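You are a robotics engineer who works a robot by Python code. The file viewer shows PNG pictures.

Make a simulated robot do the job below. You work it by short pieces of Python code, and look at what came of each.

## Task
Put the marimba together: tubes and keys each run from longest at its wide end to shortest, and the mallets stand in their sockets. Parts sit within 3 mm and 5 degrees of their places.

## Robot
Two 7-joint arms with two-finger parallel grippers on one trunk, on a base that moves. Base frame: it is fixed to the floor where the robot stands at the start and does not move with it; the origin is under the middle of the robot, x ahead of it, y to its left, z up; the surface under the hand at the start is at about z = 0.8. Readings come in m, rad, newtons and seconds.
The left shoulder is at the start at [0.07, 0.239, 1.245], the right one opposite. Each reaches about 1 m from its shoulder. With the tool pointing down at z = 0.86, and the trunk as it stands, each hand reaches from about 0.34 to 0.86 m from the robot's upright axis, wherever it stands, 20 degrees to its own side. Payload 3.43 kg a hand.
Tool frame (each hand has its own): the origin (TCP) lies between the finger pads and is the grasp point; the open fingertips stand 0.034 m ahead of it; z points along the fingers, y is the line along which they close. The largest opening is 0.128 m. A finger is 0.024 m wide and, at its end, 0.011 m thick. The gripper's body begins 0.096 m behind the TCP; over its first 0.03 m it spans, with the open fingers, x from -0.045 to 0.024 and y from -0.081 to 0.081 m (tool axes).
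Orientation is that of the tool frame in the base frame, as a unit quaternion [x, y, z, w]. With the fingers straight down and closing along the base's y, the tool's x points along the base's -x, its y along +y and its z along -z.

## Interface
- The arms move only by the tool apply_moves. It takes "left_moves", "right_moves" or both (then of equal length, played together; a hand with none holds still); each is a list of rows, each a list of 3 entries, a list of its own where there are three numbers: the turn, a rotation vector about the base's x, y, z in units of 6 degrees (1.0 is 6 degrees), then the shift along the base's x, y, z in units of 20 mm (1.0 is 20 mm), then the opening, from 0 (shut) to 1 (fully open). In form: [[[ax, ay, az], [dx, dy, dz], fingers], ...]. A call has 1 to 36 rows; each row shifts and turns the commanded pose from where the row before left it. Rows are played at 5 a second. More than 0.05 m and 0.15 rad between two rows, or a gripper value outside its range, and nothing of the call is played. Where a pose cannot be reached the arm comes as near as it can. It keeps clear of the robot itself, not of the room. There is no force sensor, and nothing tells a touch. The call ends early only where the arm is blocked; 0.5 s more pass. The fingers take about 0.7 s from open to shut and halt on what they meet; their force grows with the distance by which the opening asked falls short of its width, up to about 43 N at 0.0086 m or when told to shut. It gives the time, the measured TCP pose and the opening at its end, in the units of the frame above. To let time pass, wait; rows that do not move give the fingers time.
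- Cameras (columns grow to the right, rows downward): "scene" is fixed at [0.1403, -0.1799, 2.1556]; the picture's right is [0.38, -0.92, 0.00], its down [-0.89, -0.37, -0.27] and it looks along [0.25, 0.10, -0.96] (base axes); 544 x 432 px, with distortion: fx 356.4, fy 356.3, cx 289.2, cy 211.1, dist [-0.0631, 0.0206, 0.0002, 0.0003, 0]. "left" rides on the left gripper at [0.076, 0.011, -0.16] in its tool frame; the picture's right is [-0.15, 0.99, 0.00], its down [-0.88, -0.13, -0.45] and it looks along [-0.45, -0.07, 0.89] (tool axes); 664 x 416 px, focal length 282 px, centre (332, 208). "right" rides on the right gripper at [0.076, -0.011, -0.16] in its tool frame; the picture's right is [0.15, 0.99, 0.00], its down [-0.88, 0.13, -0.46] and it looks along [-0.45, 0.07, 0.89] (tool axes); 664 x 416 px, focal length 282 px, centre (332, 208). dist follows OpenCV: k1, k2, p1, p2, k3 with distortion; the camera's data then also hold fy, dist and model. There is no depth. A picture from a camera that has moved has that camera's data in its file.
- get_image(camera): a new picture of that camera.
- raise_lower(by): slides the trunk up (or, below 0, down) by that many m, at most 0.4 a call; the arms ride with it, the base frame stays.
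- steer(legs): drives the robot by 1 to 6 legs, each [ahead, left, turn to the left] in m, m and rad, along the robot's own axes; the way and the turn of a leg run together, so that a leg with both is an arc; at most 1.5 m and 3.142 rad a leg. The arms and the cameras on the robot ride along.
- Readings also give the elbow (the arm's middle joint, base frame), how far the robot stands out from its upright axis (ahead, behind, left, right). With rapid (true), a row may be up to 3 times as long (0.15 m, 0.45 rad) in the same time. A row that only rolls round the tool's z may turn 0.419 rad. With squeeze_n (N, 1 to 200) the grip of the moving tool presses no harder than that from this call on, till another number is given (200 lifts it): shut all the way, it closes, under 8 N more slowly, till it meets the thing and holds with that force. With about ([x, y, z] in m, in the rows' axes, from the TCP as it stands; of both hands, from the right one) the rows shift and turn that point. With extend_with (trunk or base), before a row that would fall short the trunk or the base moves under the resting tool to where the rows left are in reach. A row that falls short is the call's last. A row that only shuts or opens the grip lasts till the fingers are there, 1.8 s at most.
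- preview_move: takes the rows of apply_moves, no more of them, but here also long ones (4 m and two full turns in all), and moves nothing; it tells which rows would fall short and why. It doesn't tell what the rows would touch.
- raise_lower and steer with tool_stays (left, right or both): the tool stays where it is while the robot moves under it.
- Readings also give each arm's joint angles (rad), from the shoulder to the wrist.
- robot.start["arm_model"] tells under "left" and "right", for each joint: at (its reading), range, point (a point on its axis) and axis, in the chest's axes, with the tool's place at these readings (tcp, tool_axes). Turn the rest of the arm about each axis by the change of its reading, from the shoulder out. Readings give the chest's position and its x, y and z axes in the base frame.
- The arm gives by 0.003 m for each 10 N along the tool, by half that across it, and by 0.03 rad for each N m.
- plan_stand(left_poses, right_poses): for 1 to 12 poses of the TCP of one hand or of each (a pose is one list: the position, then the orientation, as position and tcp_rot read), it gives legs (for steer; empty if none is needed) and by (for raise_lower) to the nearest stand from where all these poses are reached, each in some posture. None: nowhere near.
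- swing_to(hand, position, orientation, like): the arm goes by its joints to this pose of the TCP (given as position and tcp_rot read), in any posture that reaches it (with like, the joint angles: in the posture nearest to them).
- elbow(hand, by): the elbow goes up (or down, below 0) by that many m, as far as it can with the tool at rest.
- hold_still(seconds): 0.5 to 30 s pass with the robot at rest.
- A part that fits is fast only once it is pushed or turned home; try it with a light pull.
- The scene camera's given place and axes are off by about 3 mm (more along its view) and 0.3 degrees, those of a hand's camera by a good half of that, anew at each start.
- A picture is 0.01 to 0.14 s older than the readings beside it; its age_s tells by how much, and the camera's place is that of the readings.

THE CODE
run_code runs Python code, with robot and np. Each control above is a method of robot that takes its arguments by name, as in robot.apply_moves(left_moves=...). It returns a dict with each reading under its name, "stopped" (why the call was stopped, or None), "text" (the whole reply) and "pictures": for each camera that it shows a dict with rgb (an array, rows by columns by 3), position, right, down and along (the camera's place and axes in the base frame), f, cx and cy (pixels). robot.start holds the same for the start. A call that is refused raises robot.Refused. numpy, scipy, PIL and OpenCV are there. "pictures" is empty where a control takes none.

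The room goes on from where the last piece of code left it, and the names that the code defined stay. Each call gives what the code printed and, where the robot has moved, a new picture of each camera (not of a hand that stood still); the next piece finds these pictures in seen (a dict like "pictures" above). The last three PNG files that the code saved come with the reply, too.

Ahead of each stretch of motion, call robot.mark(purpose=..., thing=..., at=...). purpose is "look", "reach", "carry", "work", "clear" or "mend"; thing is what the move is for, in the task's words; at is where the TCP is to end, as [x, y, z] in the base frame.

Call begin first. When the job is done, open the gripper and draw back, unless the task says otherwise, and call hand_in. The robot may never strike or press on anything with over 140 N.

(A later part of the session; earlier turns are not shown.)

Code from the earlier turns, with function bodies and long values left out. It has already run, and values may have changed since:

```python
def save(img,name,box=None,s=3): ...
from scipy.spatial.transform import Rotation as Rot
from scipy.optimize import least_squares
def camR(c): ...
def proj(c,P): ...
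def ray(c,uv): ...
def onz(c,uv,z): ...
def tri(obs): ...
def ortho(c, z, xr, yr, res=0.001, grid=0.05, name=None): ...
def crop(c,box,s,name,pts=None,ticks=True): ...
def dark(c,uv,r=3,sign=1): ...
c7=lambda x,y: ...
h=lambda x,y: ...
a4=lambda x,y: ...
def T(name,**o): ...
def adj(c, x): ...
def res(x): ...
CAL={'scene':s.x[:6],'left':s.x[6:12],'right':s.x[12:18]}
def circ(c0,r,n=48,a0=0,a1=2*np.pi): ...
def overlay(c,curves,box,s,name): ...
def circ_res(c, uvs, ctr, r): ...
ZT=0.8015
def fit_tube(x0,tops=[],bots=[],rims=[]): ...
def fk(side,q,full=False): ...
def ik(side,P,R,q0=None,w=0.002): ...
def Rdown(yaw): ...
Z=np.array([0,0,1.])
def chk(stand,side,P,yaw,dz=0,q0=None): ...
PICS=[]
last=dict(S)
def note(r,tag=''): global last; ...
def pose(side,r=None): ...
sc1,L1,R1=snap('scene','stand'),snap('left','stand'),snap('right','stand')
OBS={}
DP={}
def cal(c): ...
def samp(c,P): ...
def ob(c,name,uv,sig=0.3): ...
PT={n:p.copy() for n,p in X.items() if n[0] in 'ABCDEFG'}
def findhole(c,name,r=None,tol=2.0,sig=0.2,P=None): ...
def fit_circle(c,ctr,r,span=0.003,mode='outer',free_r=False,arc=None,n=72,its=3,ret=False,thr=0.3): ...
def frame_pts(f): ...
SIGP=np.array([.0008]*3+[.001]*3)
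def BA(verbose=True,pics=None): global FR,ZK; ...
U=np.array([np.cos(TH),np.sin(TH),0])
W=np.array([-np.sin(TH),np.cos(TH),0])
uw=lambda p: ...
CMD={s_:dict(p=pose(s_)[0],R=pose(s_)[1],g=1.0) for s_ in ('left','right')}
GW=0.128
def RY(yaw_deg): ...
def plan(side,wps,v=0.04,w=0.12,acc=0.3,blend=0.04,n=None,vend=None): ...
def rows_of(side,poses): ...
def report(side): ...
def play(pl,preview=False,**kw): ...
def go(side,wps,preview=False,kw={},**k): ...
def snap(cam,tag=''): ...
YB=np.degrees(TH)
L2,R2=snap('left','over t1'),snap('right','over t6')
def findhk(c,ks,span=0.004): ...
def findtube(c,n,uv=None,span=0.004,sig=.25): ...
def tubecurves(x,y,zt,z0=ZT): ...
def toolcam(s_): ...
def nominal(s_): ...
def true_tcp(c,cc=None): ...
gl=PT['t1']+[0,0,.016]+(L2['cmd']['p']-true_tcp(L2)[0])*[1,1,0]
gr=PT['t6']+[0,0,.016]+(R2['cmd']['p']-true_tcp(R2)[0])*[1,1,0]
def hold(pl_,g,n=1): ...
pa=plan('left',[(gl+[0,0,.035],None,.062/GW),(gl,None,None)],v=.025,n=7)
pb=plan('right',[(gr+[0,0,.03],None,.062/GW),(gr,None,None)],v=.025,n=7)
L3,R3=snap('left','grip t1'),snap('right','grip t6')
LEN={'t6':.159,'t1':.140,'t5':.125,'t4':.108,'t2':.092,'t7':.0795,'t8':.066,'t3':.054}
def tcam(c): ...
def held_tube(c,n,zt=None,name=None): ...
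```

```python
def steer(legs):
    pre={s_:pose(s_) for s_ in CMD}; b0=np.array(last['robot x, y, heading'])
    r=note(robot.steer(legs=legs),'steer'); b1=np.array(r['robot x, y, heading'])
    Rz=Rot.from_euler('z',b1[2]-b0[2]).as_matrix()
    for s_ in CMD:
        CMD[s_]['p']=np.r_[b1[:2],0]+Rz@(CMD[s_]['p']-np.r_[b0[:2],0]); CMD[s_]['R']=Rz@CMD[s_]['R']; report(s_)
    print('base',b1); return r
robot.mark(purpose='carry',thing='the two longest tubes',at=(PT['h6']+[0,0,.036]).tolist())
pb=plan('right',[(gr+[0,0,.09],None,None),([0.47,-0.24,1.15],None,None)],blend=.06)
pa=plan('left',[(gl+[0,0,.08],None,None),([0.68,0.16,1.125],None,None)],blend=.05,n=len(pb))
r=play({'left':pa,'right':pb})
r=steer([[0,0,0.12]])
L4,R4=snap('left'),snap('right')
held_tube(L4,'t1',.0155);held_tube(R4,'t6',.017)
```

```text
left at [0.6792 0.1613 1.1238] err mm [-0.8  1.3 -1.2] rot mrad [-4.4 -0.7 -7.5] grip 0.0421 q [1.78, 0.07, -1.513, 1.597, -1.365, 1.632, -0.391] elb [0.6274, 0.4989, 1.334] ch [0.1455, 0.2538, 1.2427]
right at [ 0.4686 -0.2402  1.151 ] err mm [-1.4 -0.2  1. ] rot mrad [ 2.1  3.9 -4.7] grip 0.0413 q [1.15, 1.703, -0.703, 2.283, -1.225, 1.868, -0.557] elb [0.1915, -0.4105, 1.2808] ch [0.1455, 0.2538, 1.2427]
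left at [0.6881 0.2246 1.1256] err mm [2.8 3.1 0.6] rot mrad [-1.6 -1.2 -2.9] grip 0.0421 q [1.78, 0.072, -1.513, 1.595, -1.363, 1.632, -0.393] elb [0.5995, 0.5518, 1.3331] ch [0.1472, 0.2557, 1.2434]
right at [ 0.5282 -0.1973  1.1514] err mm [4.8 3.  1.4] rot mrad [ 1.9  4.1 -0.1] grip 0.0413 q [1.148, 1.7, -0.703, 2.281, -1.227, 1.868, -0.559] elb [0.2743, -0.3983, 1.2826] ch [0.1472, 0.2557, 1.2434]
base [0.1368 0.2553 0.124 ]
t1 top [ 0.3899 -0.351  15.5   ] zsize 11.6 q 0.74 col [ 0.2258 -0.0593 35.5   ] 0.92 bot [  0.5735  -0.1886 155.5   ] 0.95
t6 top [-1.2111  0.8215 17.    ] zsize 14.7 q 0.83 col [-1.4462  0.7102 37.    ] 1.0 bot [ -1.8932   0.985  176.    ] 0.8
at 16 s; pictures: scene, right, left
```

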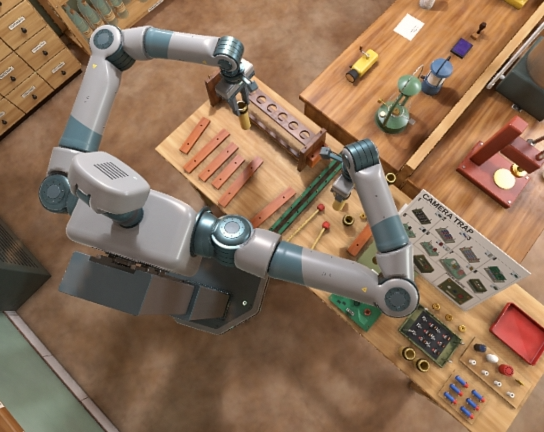

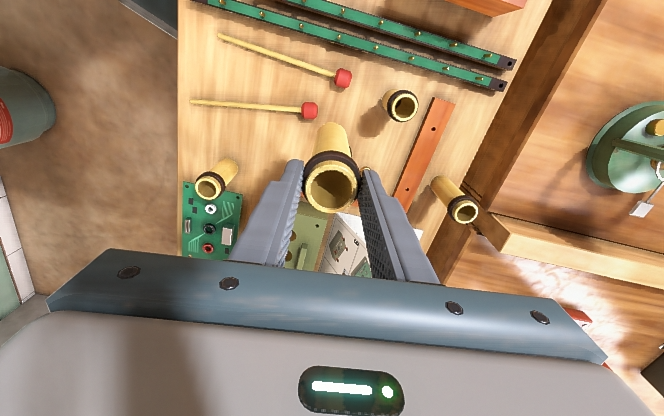

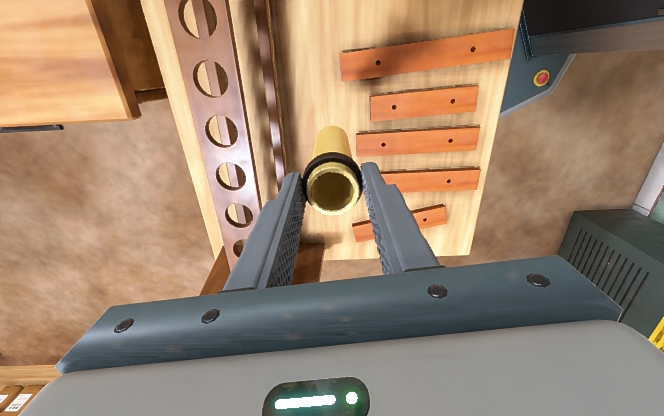

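```python
def sync(s_): CMD[s_]['p'],CMD[s_]['R']=pose(s_)
sync('left');sync('right')
del OBS[(R2['i'],'t6')]
for c in (L4,R4,L3): print([n for n in list(PT) if n[0] in 'ABCDEFGH' and findhole(c,n,tol=3) is not None])
findhk(L4,[1,2,3,4,5]);findhk(L3,[0,1])
findtube(R4,'t4',(208,187));findtube(R4,'t5',(464,212));findtube(R4,'t2',(403,106));findtube(R3,'t7',(323,248))
BA()
for n in ('t2','t3','t4','t5','t7','t8'): print(n,PT[n],round(PT[n][2]-ZT,4))
print(true_tcp(L4)[0],L4['tcp'][0],true_tcp(R4)[0],R4['tcp'][0])
hov=PT['h6']+[0,0,.155+.012]
go('left',[(hov,RY(YB+90),None)],preview=True)
```

```text
['A1', 'B1', 'C0', 'C1', 'D0', 'D1', 'E0', 'E1']
['G0', 'G1']
['D0', 'D1', 'E1', 'F0', 'F1']
h 1 [-0.2 -0.2  0. ] 0.0187 0.72
h 2 [-0.3 -0.2  0. ] 0.0187 0.99
h 3 [-0.5 -0.2  0. ] 0.0187 1.0
h 4 [-0.7 -0.4  0. ] 0.0187 1.0
h 5 [-0.7 -0.5  0. ] 0.0186 0.97
h 0 [-0.7 -0.9  0. ] 0.0185 0.82
h 1 [-0.9 -1.1  0. ] 0.0185 0.99
12 t4 [ 0.3252 -0.2786  0.9097] r 0.0139 q 0.99 z from size 0.9057
12 t5 [ 0.7223 -0.3462  0.9267] r 0.0139 q 1.0 z from size 0.9233
12 t2 [ 0.6304 -0.1867  0.8936] r 0.014 q 1.0 z from size 0.8942
10 t7 [ 0.1661 -0.6147  0.8811] r 0.014 q 0.92 z from size 0.8802
cost 70.9 n 497 FR [ 0.8163  0.196  -0.3473  0.056   0.9498  0.9622  0.0443  0.0439  0.0433  0.0717  0.0163] ZK 0.8136
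scene [ 0.1307  0.9408 -0.8916 -0.7529  1.4995 -1.5251]
left [-0.2524 -1.032  -0.1428  0.5662  0.1883  0.9129]
right [ 0.8094  0.5346 -0.2477 -1.2415  1.5854  2.0851]
5 right [ 0.6 -0.3 -0.2  0.8 -0.3  0.4] rms 0.15 {}
6 left [ 0.1 -0.7 -0.   1.5  0.2 -0.5] rms 0.12 {}
8 scene [0. 0. 0. 0. 0. 0.] rms 0.29 {}
7 right [ 0.4  0.1  0.  -0.   0.2  0. ] rms 0.03 {}
11 left [-0.1  0.  -0.1 -0.8 -0.6  1.1] rms 0.09 {}
12 right [ 0.7 -0.1 -0.1 -0.1  0.5 -0.2] rms 0.07 {}
9 left [ 0.2  0.6  0.1 -0.2  0.2 -0.2] rms 0.1 {}
10 right [-0.9 -0.2  0.   0.1 -0.4  0.1] rms 0.06 {}
t2 [ 0.6312 -0.1861  0.8934] 0.0919
t3 [ 0.5341 -0.2607  0.8555] 0.054
t4 [ 0.3249 -0.2792  0.9077] 0.1062
t5 [ 0.7235 -0.3458  0.9261] 0.1246
t7 [ 0.1641 -0.6171  0.8761] 0.0746
t8 [ 0.1458 -0.6792  0.8635] 0.062
[0.6889 0.225  1.1245] [0.6881 0.2246 1.1256] [ 0.5267 -0.1989  1.1512] [ 0.5282 -0.1973  1.1514]
9 every row is in reach
at 16 s; pictures: scene
```

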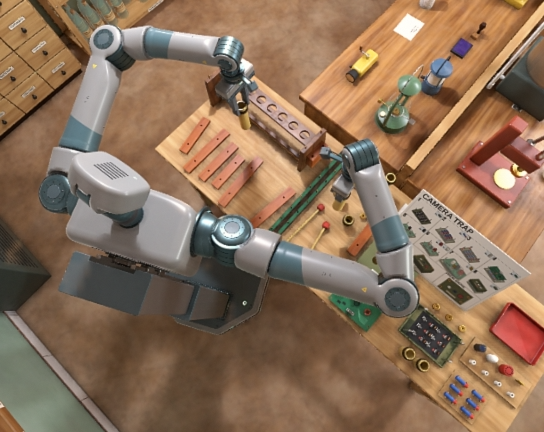

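```python
robot.mark(purpose='carry',thing='second longest tube',at=(PT['h6']+[0,0,.036]).tolist())
go('left',[(hov,RY(YB+90),None)])
L5=snap('left','hover h6')
top,bot=held_tube(L5,'t1',.0155)
findhk(L5,[3,4,5])
p,R=true_tcp(L5); print('bottom-hole',(p+R@bot-PT['h6'])*1000,'top',(p+R@top-PT['h6'])*1000)
overlay(cal(L5),[circ(PT['h%d'%k],.0186) for k in range(3,8)],(220,0,460,260),5,'a.png')
```

```text
left at [0.8645 0.3276 1.1167] err mm [ 0.5 -0.1 -0.1] rot mrad [0.5 2.8 2.5] grip 0.0421 q [1.731, 0.051, -1.55, 0.967, -1.456, 1.684, -1.117] elb [0.6027, 0.5463, 1.3139] ch [0.1464, 0.2534, 1.243]
t1 top [ 0.4987 -0.3109 15.5   ] zsize 11.9 q 0.76 col [ 0.3152 -0.1913 35.5   ] 0.98 bot [  2.3921   1.6706 155.5   ] 0.72
numpy/_core/fromnumeric.py:3860: RuntimeWarning: Mean of empty slice.
  return _methods._mean(a, axis=axis, dtype=dtype,
numpy/_core/_methods.py:144: RuntimeWarning: invalid value encountered in scalar divide
  ret = ret.dtype.type(ret / rcount)
h 3 [0. 0. 0.] 0.0185 nan
h 4 [ 1.4 -0.7  0. ] 0.0187 0.82
h 5 [ 1.3 -0.3  0. ] 0.0189 0.94
bottom-hole [-0.6923 -3.1271 11.0481] top [  1.9066  -1.9959 151.048 ]
at 19 s; pictures: scene, left, a.png
```

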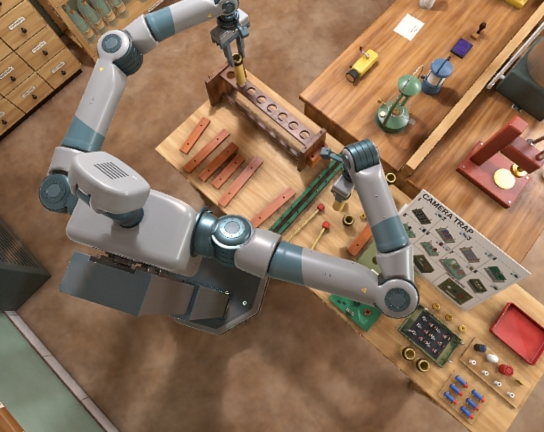

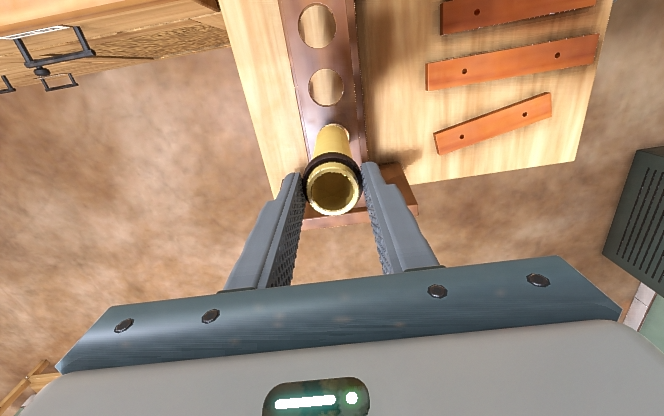

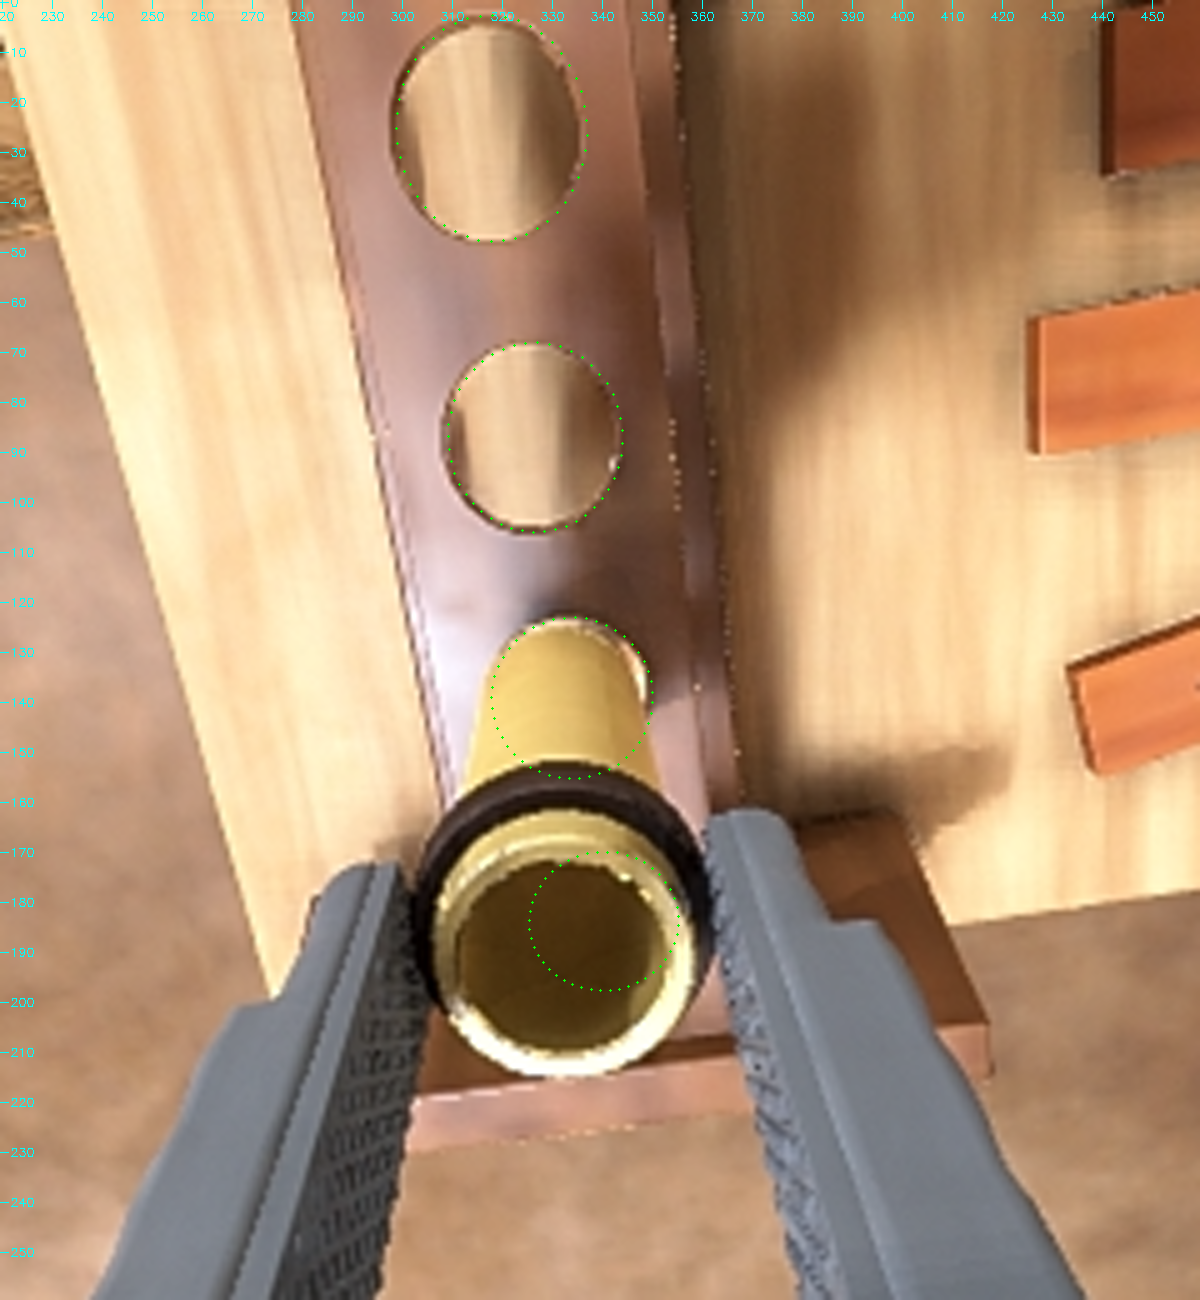

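```python
import warnings; warnings.filterwarnings('ignore')
def loc(c,sig=None,verbose=True):
    sig=SIGP if sig is None else sig
    l=[(n,uv,s) for (i,n),(uv,s) in OBS.items() if i==c['i'] and n in PT]
    P=np.array([PT[n] for n,_,_ in l]);UV=np.array([uv for _,uv,_ in l]);Sg=np.array([s for _,_,s in l])[:,None]
    f=lambda x:np.r_[((proj(adj(c,CAL[c['cam']]+x),P)-UV)/Sg).ravel(),x/sig]
    s=least_squares(f,np.zeros(6),x_scale=1e-3,loss='soft_l1',f_scale=2); DP[c['i']]=s.x
    e=proj(cal(c),P)-UV
    if verbose: print('loc',np.round(s.x*1000,1),'n',len(l),'rms',np.sqrt((e**2).mean()).round(2),{n:np.round(x,1).tolist() for (n,_,_),x in zip(l,e) if np.abs(x).max()>0.7})
ONTABLE=set('ABCDEFGH')
def keyholes(c,tol=3): return [n for n in list(PT) if len(n)==2 and n[0] in ONTABLE and findhole(c,n,tol=tol) is not None]
print(keyholes(L5)); loc(L5)
p,R=true_tcp(L5); bot=np.array([.0006,-.0002,.1555]); eb=p+R@bot-PT['h6']; et=p+R@top-PT['h6']; print(eb*1000,et*1000, p-L5['tcp'][0])
```

```text
['A0', 'A1', 'B0', 'B1', 'C0']
loc [ 1.1 -0.3  0.2 -0.4 -0.2  1.5] n 7 rms 0.14 {}
[ 0.6033 -1.5751 10.7586] [  0.8823  -1.5826 150.7604] [ 0.0002 -0.0009 -0.0006]
at 19 s; pictures: none, as the robot has not moved
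```

```python
p0=CMD['left']['p']-eb*[1,1,0]
zseat=CMD['left']['p'][2]-(p[2]-(PT['h6'][2]+.0355))
go('left',[(p0-[0,0,.004],None,None),(p0-[0,0,.019],None,None)],v=.006,acc=.6,blend=.002)
L6=snap('left'); held_tube(L6,'t1',.0155); crop(L6,(270,60,400,230),7,'a.png')
```

```text
left at [0.8636 0.3302 1.0972] err mm [ 0.2  0.9 -0.6] rot mrad [ 2.8 -0.5  5.3] grip 0.0421 q [1.709, 0.065, -1.559, 0.997, -1.47, 1.66, -1.105] elb [0.6044, 0.5547, 1.3019] ch [0.1463, 0.2537, 1.243]
t1 top [ 0.5828 -0.2098 15.5   ] zsize 12.2 q 0.78 col [ 0.2941 -0.1347 35.5   ] 1.0 bot [  1.8957  -1.0226 155.5   ] 0.55
at 20 s; pictures: scene, left, a.png
```

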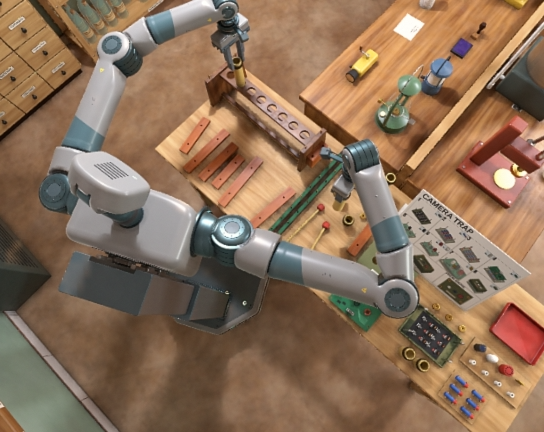

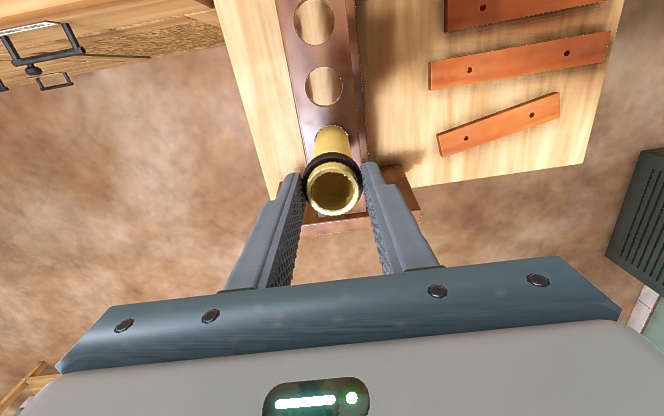

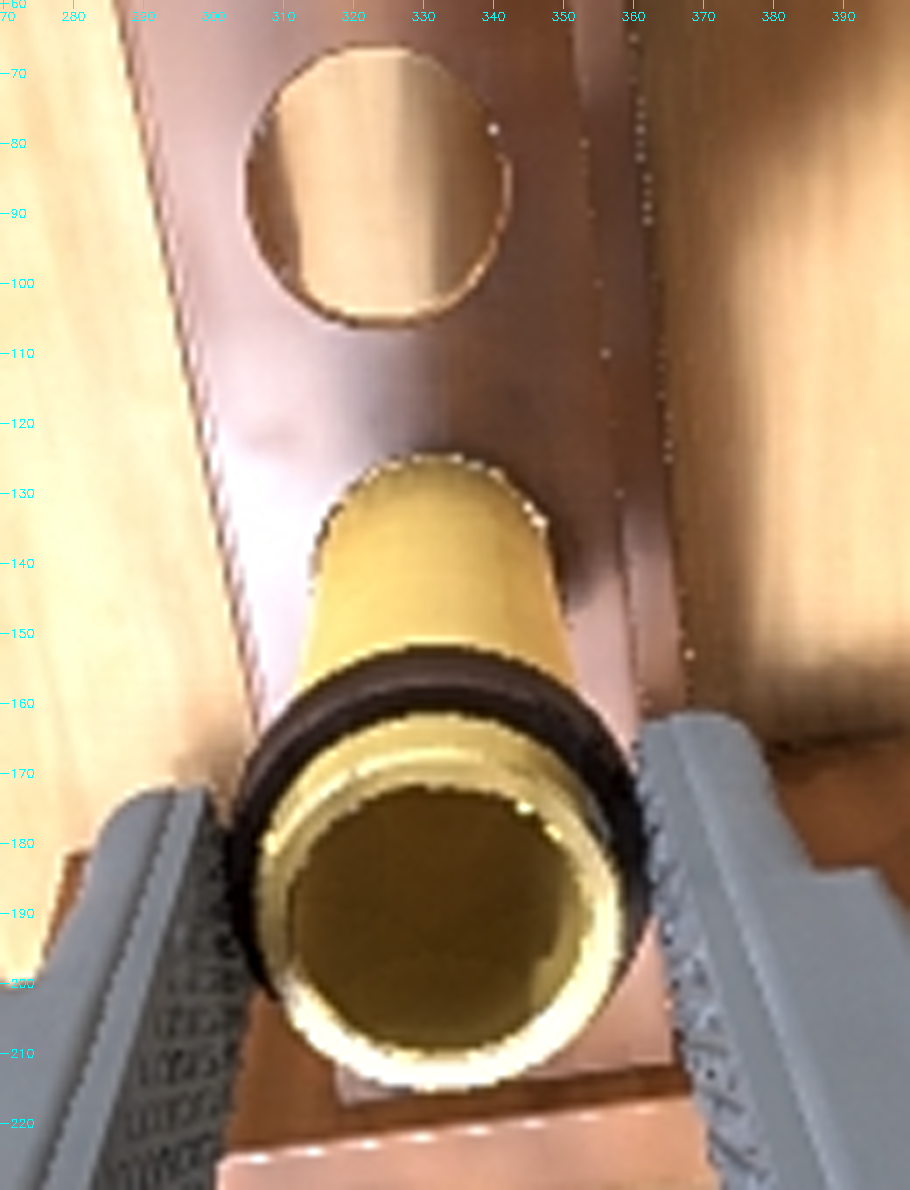

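```python
go('left',[(np.r_[p0[:2],zseat+.012],None,None),(np.r_[p0[:2],zseat-.001],None,None)],v=.025,acc=.3)
L7=snap('left'); held_tube(L7,'t1',.0155); findhk(L7,[5]); print(keyholes(L7)); loc(L7); print(true_tcp(L7)[0]-PT['h6'])
crop(L7,(230,40,450,290),5,'a.png')
```

```text
left at [0.8618 0.3291 0.9867] err mm [-1.6 -0.2  1.6] rot mrad [0.5 2.8 5.3] grip 0.0421 q [1.566, 0.075, -1.618, 1.028, -1.552, 1.525, -1.087] elb [0.6075, 0.557, 1.2412] ch [0.1456, 0.2565, 1.243]
t1 top [ 0.5338 -0.2722 15.5   ] zsize 11.5 q 0.82 col [ 0.5013 -0.1736 35.5   ] 0.55 bot [  2.0629   0.3975 155.5   ] 0.52
h 5 [-0.5  0.7  0. ] 0.0189 0.96
['A0', 'A1', 'B0', 'B1']
loc [-0.8 -0.5  0.2  0.4 -0.5 -0.2] n 5 rms 0.13 {}
[-0.0006  0.0011  0.0368]
at 22 s; pictures: scene, left, a.png
```

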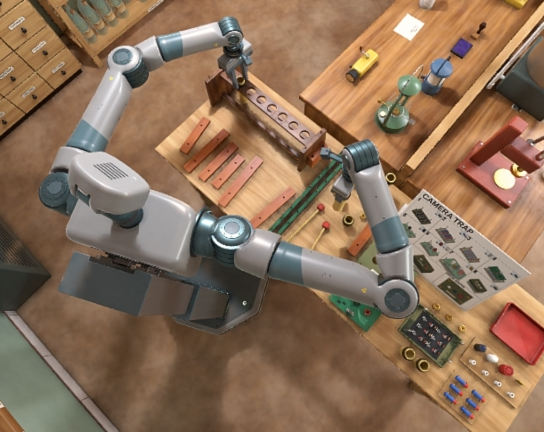

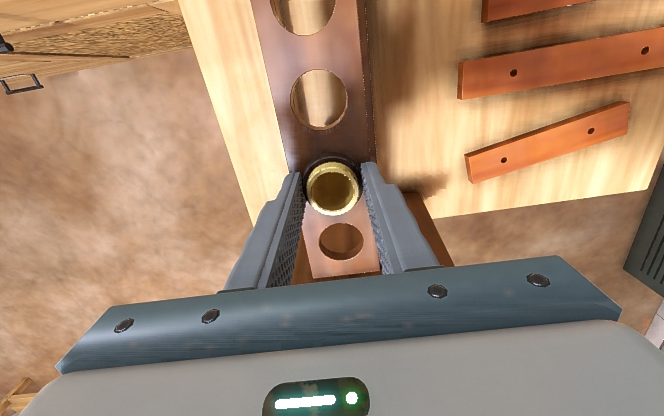

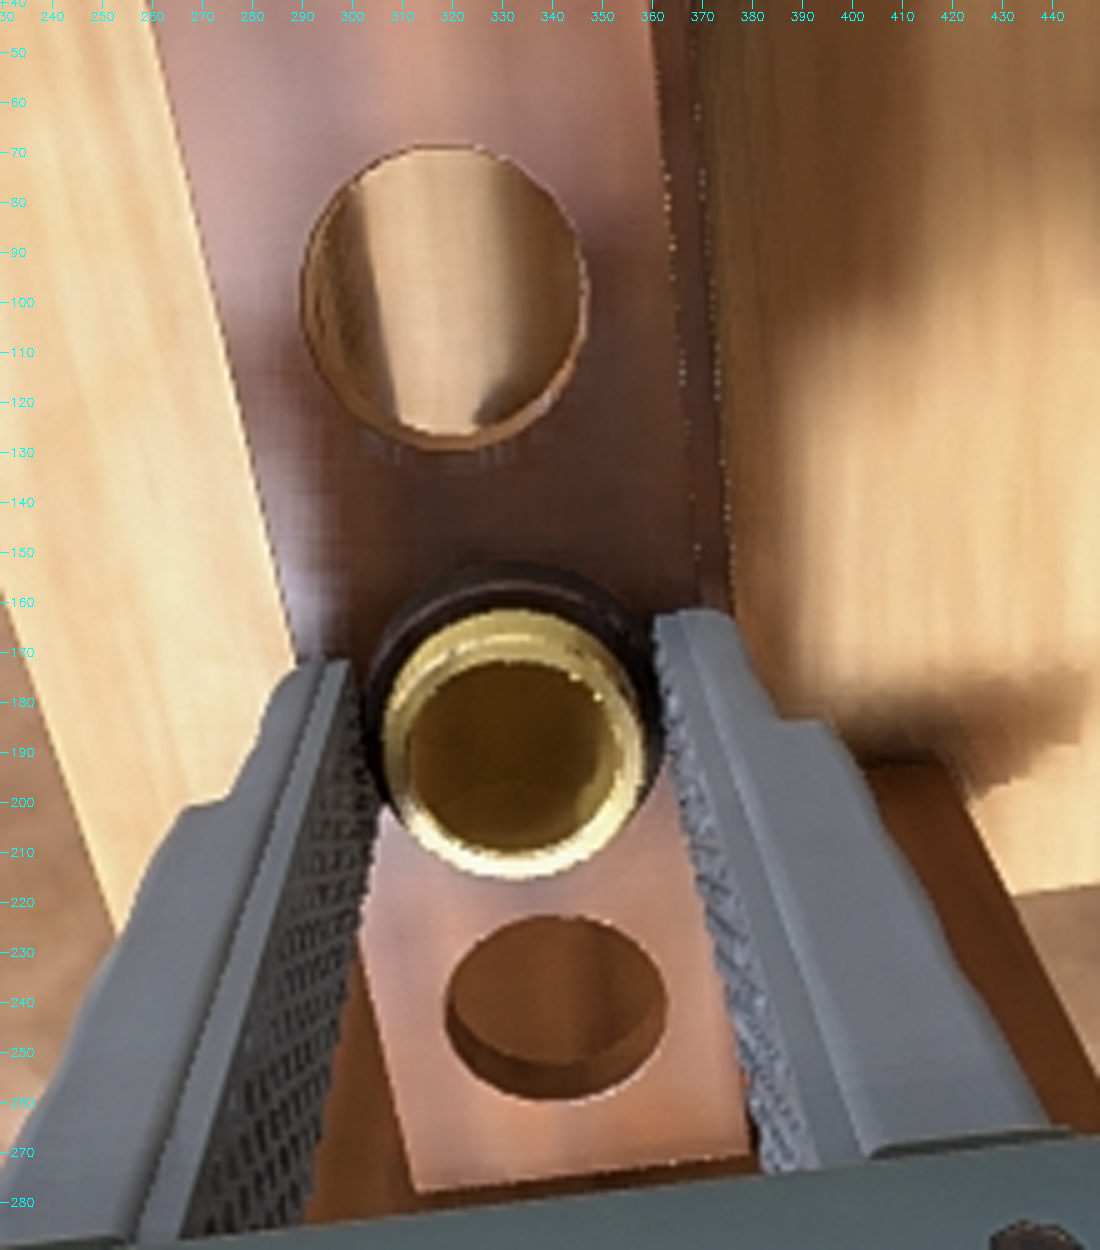

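```python
P=lambda u,w,z:U*u+W*w+Z*z
robot.mark(purpose='clear',thing='second longest tube',at=P(.48,.82,1.12).tolist())
c_=CMD['left']; play({'left':[(c_['p'],c_['R'],.062/GW)]})
L8=snap('left'); held_tube(L8,'t1',.0155)
pa=plan('left',[(c_['p']+[0,0,.07],None,None),(P(.48,.82,1.12),RY(YB),None)],blend=.04)
hov=PT['h7']+[0,0,.176+.012]
pb=plan('right',[(hov-U*.09-W*.04+Z*.012,RY(YB-90),None),(hov,None,None)],blend=.06,n=22)
print(len(pa),len(pb)); play({'left':pa,'right':pb},preview=True)
for k in range(0,22,2): print(k,uw(pa[min(k,len(pa)-1)][0]),uw(pb[k][0]))
```

```text
left at [0.8631 0.3291 0.9835] err mm [-0.3 -0.2 -1.6] rot mrad [3.3 2.3 2.5] grip 0.0624 q [1.562, 0.073, -1.62, 1.026, -1.553, 1.524, -1.089] elb [0.6092, 0.5575, 1.2358] ch [0.1458, 0.2545, 1.2426]
t1 top [-0.6486  0.3347 15.5   ] zsize 9.3 q 0.81 col [-0.3863  0.731  35.5   ] 0.57 bot [  1.1662   0.9397 155.5   ] 0.55
19 22
22 every row is in reach
0 [0.6994 0.6039 0.9905] [0.5642 0.0003 1.1514]
2 [0.6987 0.6045 1.0332] [0.5676 0.0458 1.1513]
4 [0.6765 0.6265 1.0618] [0.5734 0.1227 1.1511]
6 [0.6444 0.658  1.0713] [0.5792 0.2005 1.1509]
8 [0.6124 0.6896 1.0808] [0.585  0.2783 1.1507]
10 [0.5803 0.7212 1.0903] [0.5908 0.3561 1.1505]
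12 [0.5482 0.7528 1.0998] [0.5966 0.4339 1.1503]
14 [0.5162 0.7844 1.1093] [0.6024 0.5117 1.1501]
16 [0.4892 0.8109 1.1173] [0.61   0.5883 1.1496]
18 [0.48 0.82 1.12] [0.6538 0.638  1.144 ]
20 [0.48 0.82 1.12] [0.6953 0.6564 1.1385]
at 23 s; pictures: scene, left
```

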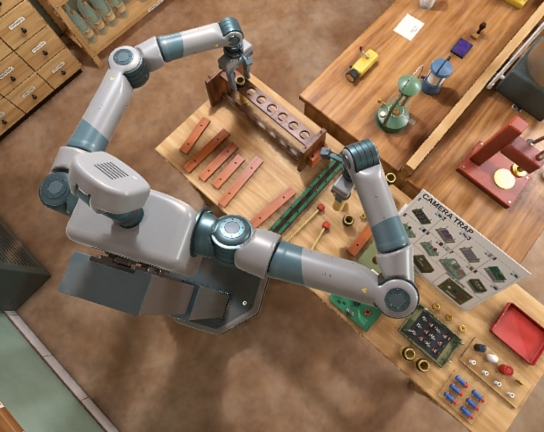

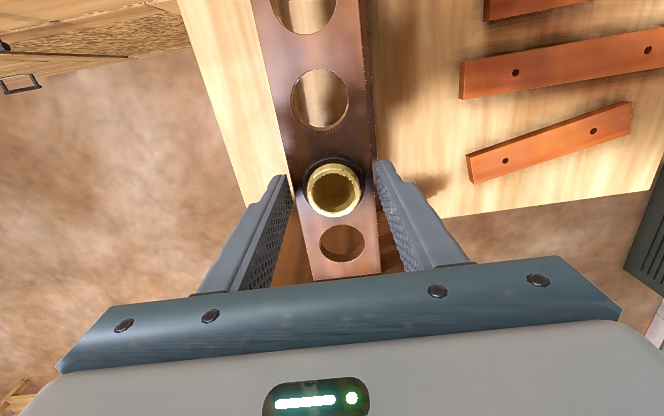

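```python
robot.mark(purpose='carry',thing='longest tube',at=(PT['h7']+[0,0,.037]).tolist())
pa=plan('left',[(c_['p']+[0,0,.07],None,None),(P(.46,.82,1.12),RY(YB),None)],blend=.04)
play({'left':pa,'right':pb})
L9,R9=snap('left','park'),snap('right','hover h7')
held_tube(R9,'t6',.017)
overlay(cal(R9),[circ(PT['h%d'%k],.0186) for k in range(3,8)]+[[PT[n] for n in ('pWn','tWn','pWf','tWf')]],(200,0,460,260),5,'a.png')
```

```text
left at [0.7104 0.6148 1.1193] err mm [-1.6  0.7 -0.7] rot mrad [-0.7 -3.9 -1.8] grip 0.0624 q [1.726, 0.82, -1.478, 1.745, -1.435, 1.751, -2.674] elb [0.4555, 0.832, 1.2937] ch [0.1477, 0.2598, 1.2402]
right at [0.8803 0.3803 1.1393] err mm [-2.7 -0.1  1.5] rot mrad [-2.8  0.5 -3.1] grip 0.0413 q [1.747, -0.042, -1.496, 0.754, -1.503, 1.744, -0.284] elb [0.6498, 0.1314, 1.3187] ch [0.1477, 0.2598, 1.2402]
t6 top [-0.6115  0.4657 17.    ] zsize 15.3 q 0.83 col [-0.7594  0.2924 37.    ] 0.95 bot [ -1.2926   0.8722 176.    ] 0.82
at 29 s; pictures: scene, right, left, a.png
```

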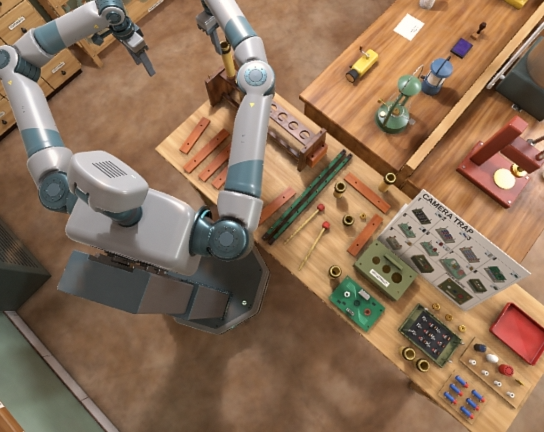

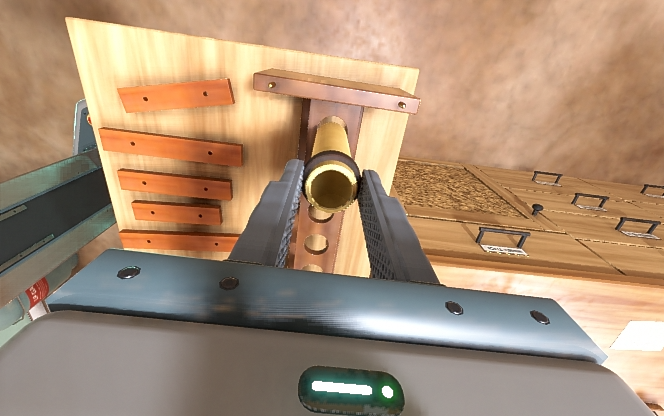

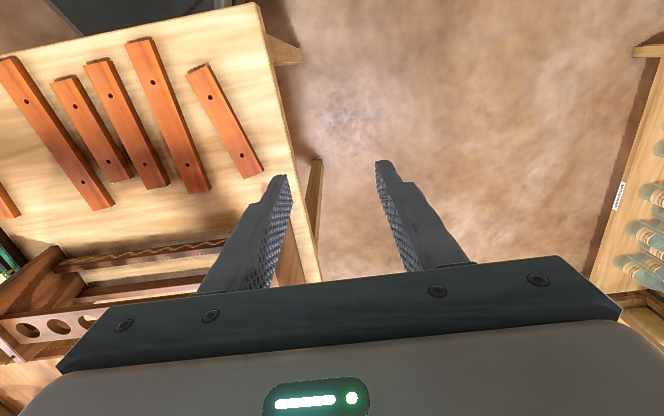

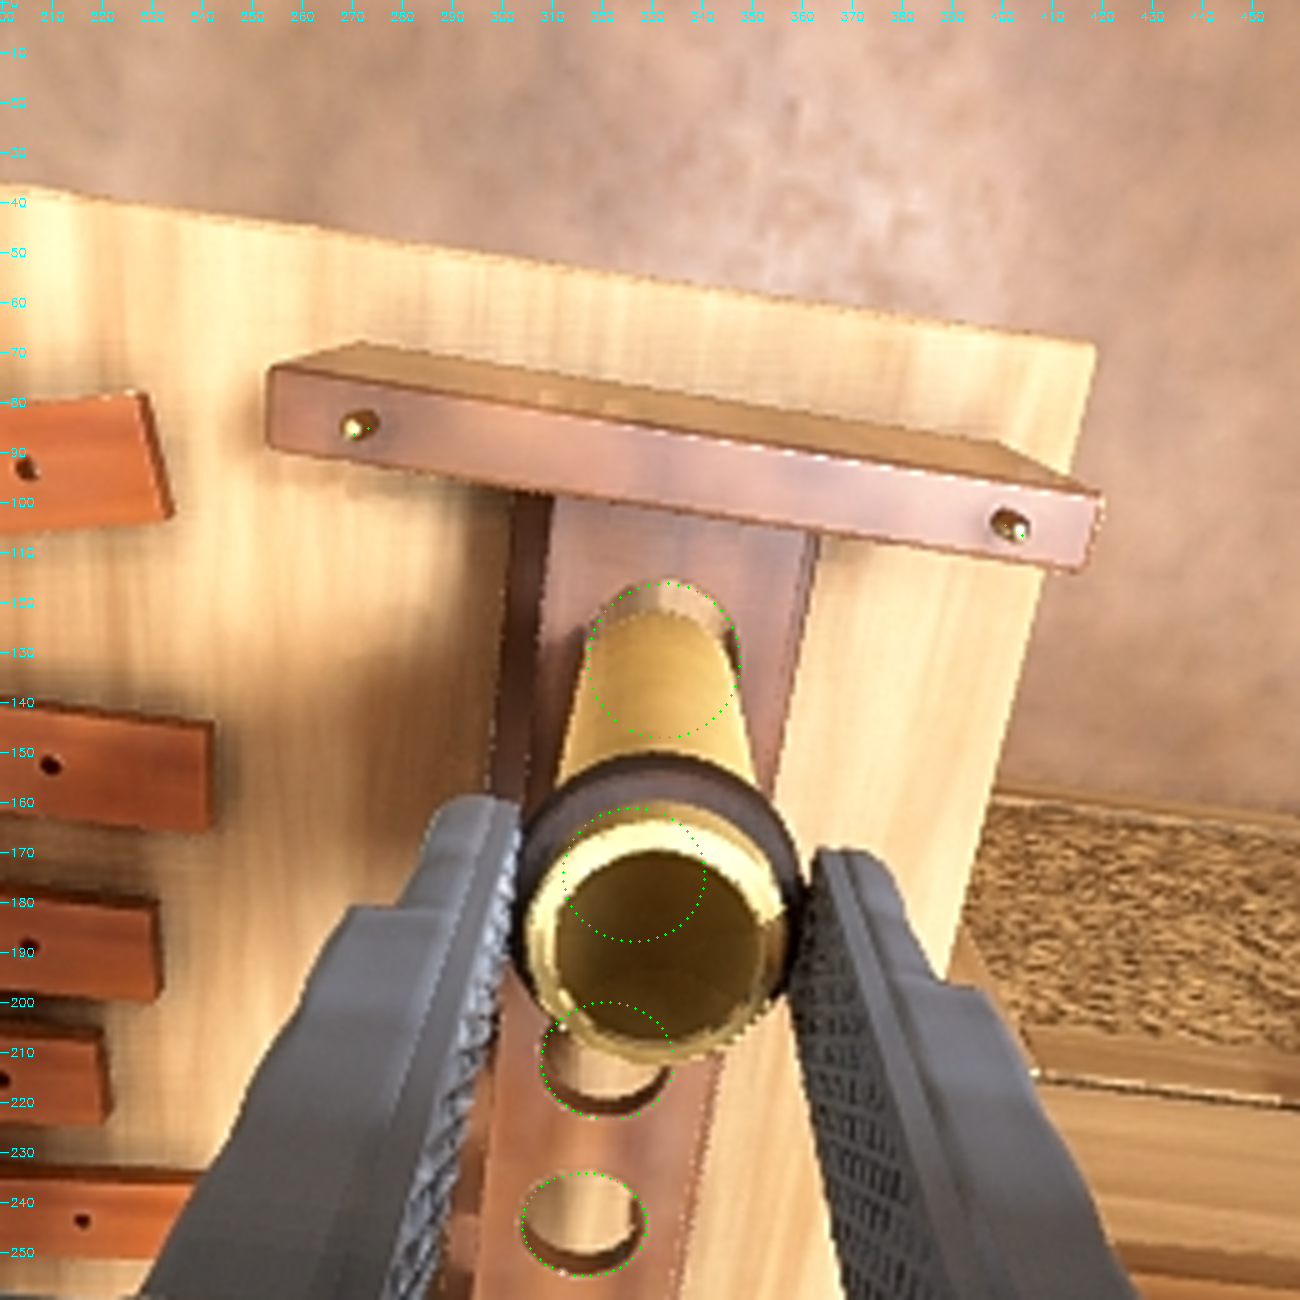

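```python
print(keyholes(R9),keyholes(L9)); findhk(R9,[4]); findhk(L9,[0,1])
cc=cal(R9); a=np.arctan2(W[1],W[0])
ctr,_,q=fit_circle(cc,PT['h7'],.0187,span=.002,arc=(a-1.1,a+1.3),n=40); print(ctr-PT['h7'],q); ob(R9,'h7',proj(cc,ctr),.3)
BA()
top,bot=held_tube(R9,'t6',.017)
p,R=true_tcp(R9); eb=p+R@bot-PT['h7']; et=p+R@top-PT['h7']; print(eb*1000,et*1000, p-R9['tcp'][0])
crop(R9,(255,70,290,100),24,'a.png',pts=[proj(cal(R9),PT[n]) for n in ('pWn','tWn')]);crop(R9,(385,90,420,120),24,'b.png',pts=[proj(cal(R9),PT[n]) for n in ('pWf','tWf')])
```

```text
['A0', 'A1', 'B0', 'B1', 'C0', 'C1', 'D0', 'D1', 'E0', 'E1'] ['A0', 'A1', 'B0', 'B1', 'C0', 'C1', 'D0', 'D1', 'E0', 'E1']
h 4 [-0.9  1.   0. ] 0.0188 0.94
h 0 [-0.2 -3.5  0. ] 0.0184 1.0
h 1 [-0.1 -3.1  0. ] 0.0184 1.0
[-0.0004  0.001   0.    ] 0.85
cost 84.0 n 593 FR [ 0.8161  0.1963 -0.3471  0.056   0.9499  0.9622  0.0442  0.0438  0.0433  0.0717  0.0163] ZK 0.8137
scene [ 0.284   0.8639 -0.731  -0.7719  1.3182 -2.1375]
left [ 0.0309 -0.9725 -0.0799  1.2881  0.4651  0.6355]
right [ 0.9092  0.8173 -0.1149 -0.8264  2.2249  1.2435]
11 left [-0.1  0.3 -0.1 -1.  -0.7  1. ] rms 0.08 {}
12 right [ 0.5 -0.2 -0.2  0.   0.4 -0.2] rms 0.07 {}
9 left [ 0.1  0.7  0.  -0.5  0.2 -0.2] rms 0.1 {}
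10 right [-0.9 -0.2  0.   0.1 -0.4  0.1] rms 0.06 {}
13 left [ 1.1 -0.   0.2 -0.5 -0.   1.3] rms 0.11 {}
15 left [-0.7 -0.3  0.2  0.2 -0.4 -0.5] rms 0.07 {}
18 right [ 0.3  0.4  0.2  0.1  0.6 -0.6] rms 0.11 {}
17 left [ 0.4 -0.2  0.   1.   0.6 -0.2] rms 0.08 {}
t6 top [-0.811   0.7148 17.    ] zsize 15.4 q 0.83 col [-0.9568  0.5451 37.    ] 0.95 bot [ -1.387    1.1446 176.    ] 0.8
[-1.0351 -3.2207 12.6115] [ -1.3277  -1.6991 171.6115] [ 0.0008 -0.0001 -0.0008]
at 29 s; pictures: a.png, b.png
```

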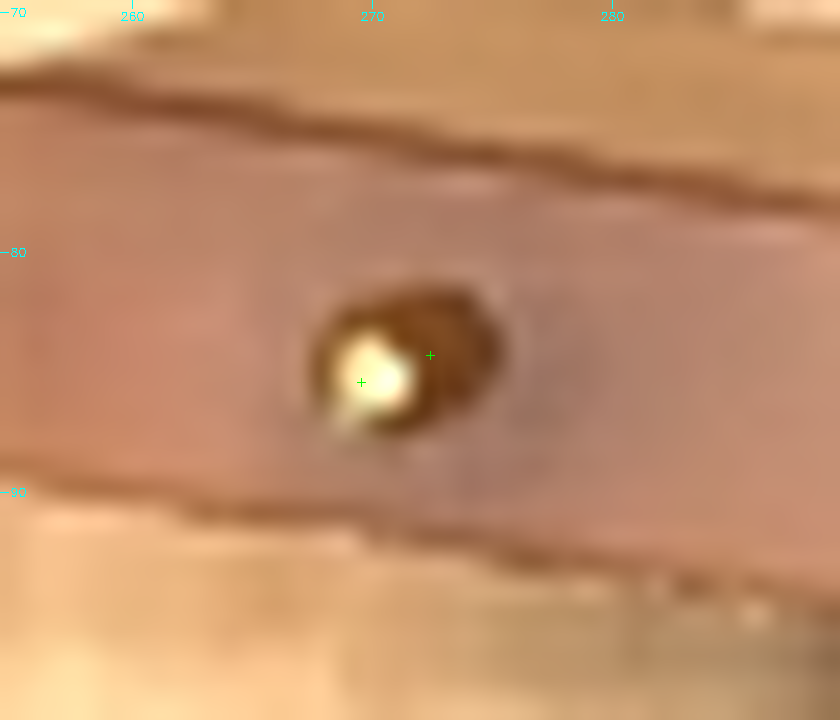

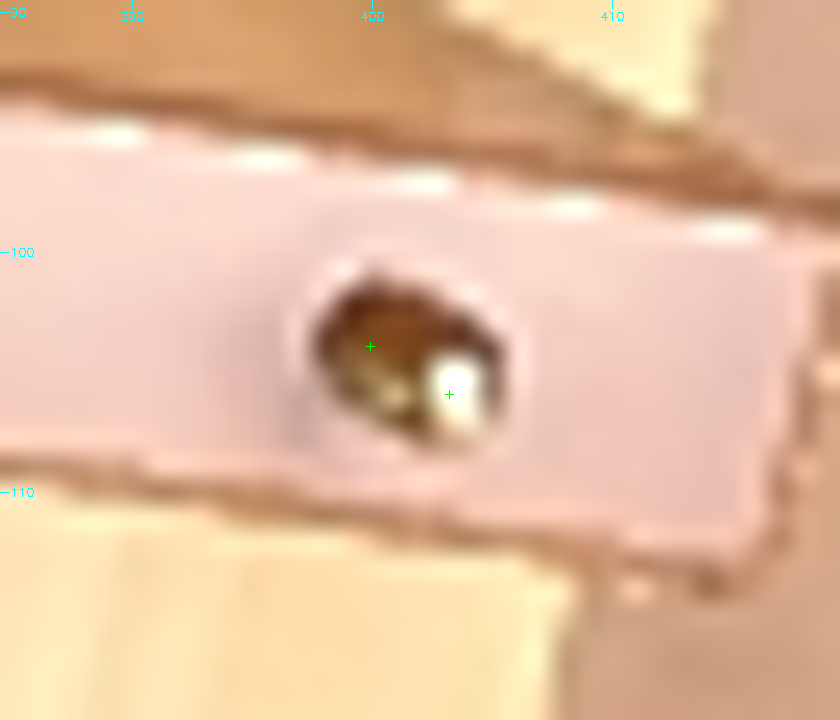

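```python
ob(R9,'pWn',(272.5,84.1),.3);ob(R9,'pWf',(400.1,103.9),.3)
def insert_tube(side,n,k,c,top,bot,press=0.0):
    p,R=true_tcp(c); H=PT['h%d'%k]; eb=p+R@bot-H; et=p+R@top-H
    print('eb',eb*1000,'et',et*1000)
    p0=CMD[side]['p']-eb*[1,1,0]; p1=CMD[side]['p']-et*[1,1,0]; p1[2]=CMD[side]['p'][2]-(et[2]-.0205)-press
    go(side,[(p0-[0,0,max(eb[2]-.007,.001)],None,None),(p0-[0,0,eb[2]+.007],None,None)],v=.006,acc=.6,blend=.002)
    c2=snap(side); t2,_=held_tube(c2,n,top[2]); ez=pose(side)[0][2]-CMD[side]['p'][2]-(c['tcp'][0][2]-c['cmd']['p'][2])
    if ez>0.0032 or np.linalg.norm(t2-top)>0.0012:
        print('NOT IN?',ez,t2-top); return p1
    go(side,[(p1+[0,0,.006],None,None),(p1,None,None)],v=.025,acc=.3)
    c3=snap(side); held_tube(c3,n,top[2]); return p1
p1=insert_tube('right','t6',7,R9,top,bot)
```

```text
eb [-1.0351 -3.2207 12.6115] et [ -1.3277  -1.6991 171.6115]
right at [0.8816 0.3832 1.1179] err mm [-2.5 -0.5 -0.3] rot mrad [-2.8  0.5 -3.1] grip 0.0413 q [1.719, -0.042, -1.506, 0.768, -1.515, 1.717, -0.278] elb [0.6518, 0.1329, 1.3056] ch [0.1477, 0.2601, 1.2402]
t6 top [-0.825   0.6998 17.    ] zsize 15.4 q 0.86 col [-0.9589  0.5248 37.    ] 0.9 bot [ -1.6892   0.9852 176.    ] 0.68
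right at [0.8813 0.3824 0.9874] err mm [-3.1  0.3  0.7] rot mrad [ 2.8 -0.5 -3.1] grip 0.0413 q [1.552, -0.005, -1.569, 0.852, -1.59, 1.553, -0.236] elb [0.6603, 0.1182, 1.2317] ch [0.1473, 0.2601, 1.2404]
t6 top [-0.8385  0.7349 17.    ] zsize 15.4 q 0.88 col [-0.9289  0.6514 37.    ] 0.88 bot [ -4.2877   3.9724 176.    ] 0.52
at 32 s; pictures: scene, right
```

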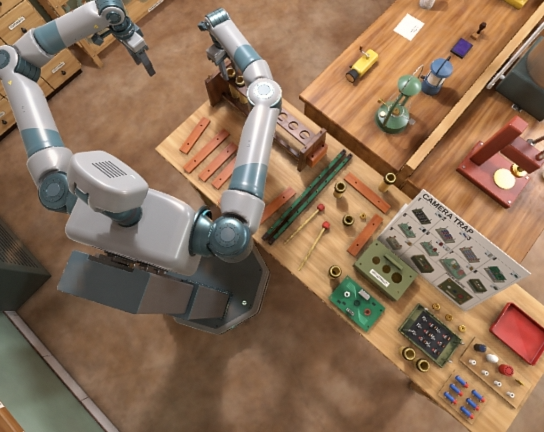

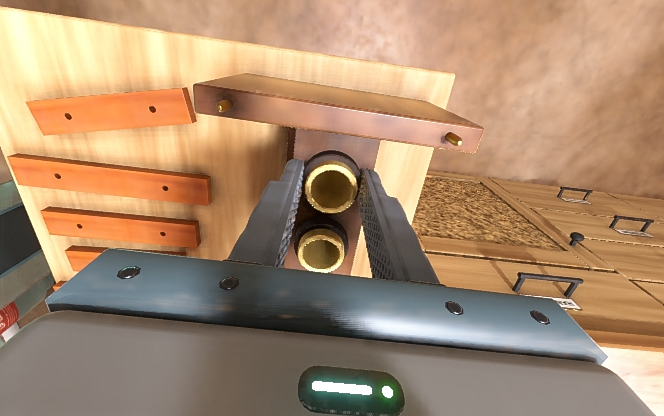

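```python
R10=PICS[-1]
BIAS={'right':np.array([.002,0,0]),'left':np.zeros(3)}
def release(side,g,thing):
    c_=CMD[side]; robot.mark(purpose='clear',thing=thing,at=(c_['p']+[0,0,.06]).tolist())
    play({side:[(c_['p'],c_['R'],g/GW)]})
release('right',.062,'longest tube')
R11=snap('right','released h7'); held_tube(R11,'t6',.017)
robot.mark(purpose='reach',thing='third tube',at=(PT['t5']+[0,0,.016]).tolist())
c_=CMD['right']['p']
go('right',[(c_+[0,0,.075],None,None),(PT['t5']+W*.12+Z*.13,None,None),(PT['t5']+[0,0,.07]+BIAS['right'],None,None)],blend=.05)
R12=snap('right','over t5'); findtube(R12,'t5'); print(keyholes(R12))
```

```text
right at [0.8813 0.38   0.9863] err mm [-3.1 -2.1 -0.4] rot mrad [-1.6 -1.1 -4.7] grip 0.0624 q [1.548, -0.005, -1.571, 0.852, -1.592, 1.552, -0.236] elb [0.6636, 0.1175, 1.2316] ch [0.1476, 0.26, 1.2402]
t6 top [-1.5365  0.76   17.    ] zsize 12.4 q 0.94 col [-1.0482  0.6632 37.    ] 1.0 bot [ -0.0722   2.0956 176.    ] 0.5
right at [ 0.7221 -0.3454  0.9963] err mm [-3.5  0.2  0.2] rot mrad [ 1.6  1.1 -3.1] grip 0.0624 q [1.477, 1.44, -1.491, 1.51, -1.583, 1.553, -1.025] elb [0.3794, -0.3785, 1.2411] ch [0.146, 0.2571, 1.2449]
22 t5 [ 0.726  -0.3453  0.9261] r 0.0141 q 0.83 z from size 0.9278
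['G0', 'G1', 'H0', 'H1']
at 39 s; pictures: scene, right
```

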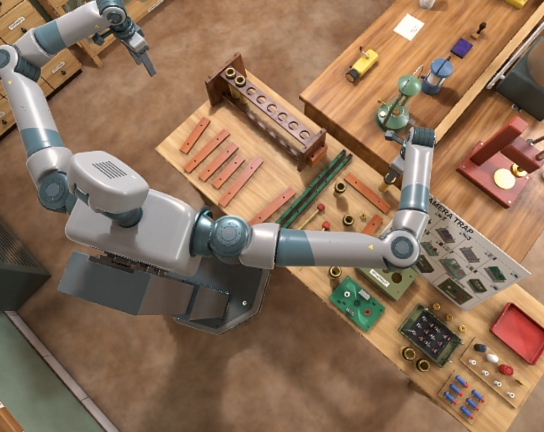

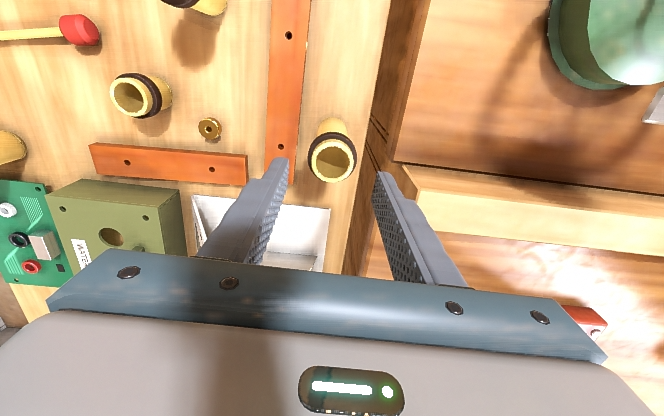

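```python
CMD['right']['p']=CMD['right']['p']+np.array([-2.8,-.5,.2])/1000; CMD['right']['R']=Rot.from_rotvec([0,0,-.0033]).as_matrix()@CMD['right']['R']
CMD['left']['p']=CMD['left']['p']+np.array([-.6,.2,-.3])/1000
BIAS['right']=np.zeros(3)
findtube(R12,'t3',(129,97)); BA(False); print(PT['t5'],PT['t3'],DP[R12['i']]*1000,true_tcp(R12)[0]-CMD['right']['p'])
def grasp_tube(side,n,c,thing):
    p,R=true_tcp(c); top=onz(cal(c),OBS[(c['i'],n)][0],PT[n][2])
    g=top+[0,0,.0155]+(CMD[side]['p']-p)*[1,1,.5]
    pl_=plan(side,[(g+[0,0,.02],RY(YB-90),None),(g,None,None)],v=.025)
    play({side:hold(hold(pl_,pl_[-1][2]),.036/GW)})
    return g
g=grasp_tube('right','t5',R12,'third tube')
R13=snap('right'); top,bot=held_tube(R13,'t5',.0155)
```

```text
22 t3 [ 0.5362 -0.2606  0.8557] r 0.0141 q 0.97 z from size 0.8573
[ 0.7246 -0.3462  0.9254] [ 0.5347 -0.261   0.8553] [-0.9182  0.3913  0.1367 -0.3289 -0.2743 -0.0491] [ 0.0003 -0.0002  0.0003]
right at [ 0.7251 -0.3466  0.9409] err mm [ 0.8 -0.7  0.2] rot mrad [-6.1 -1.8  6.9] grip 0.0426 q [1.377, 1.422, -1.525, 1.487, -1.595, 1.421, -1.035] elb [0.3874, -0.3768, 1.2317] ch [0.1459, 0.2571, 1.2449]
t5 top [ 0.382   0.9486 15.5   ] zsize 13.2 q 0.75 col [ 0.2802  0.4551 35.5   ] 1.0 bot [  0.6604  -1.9794 140.5   ] 0.65
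at 42 s; pictures: scene, right
```

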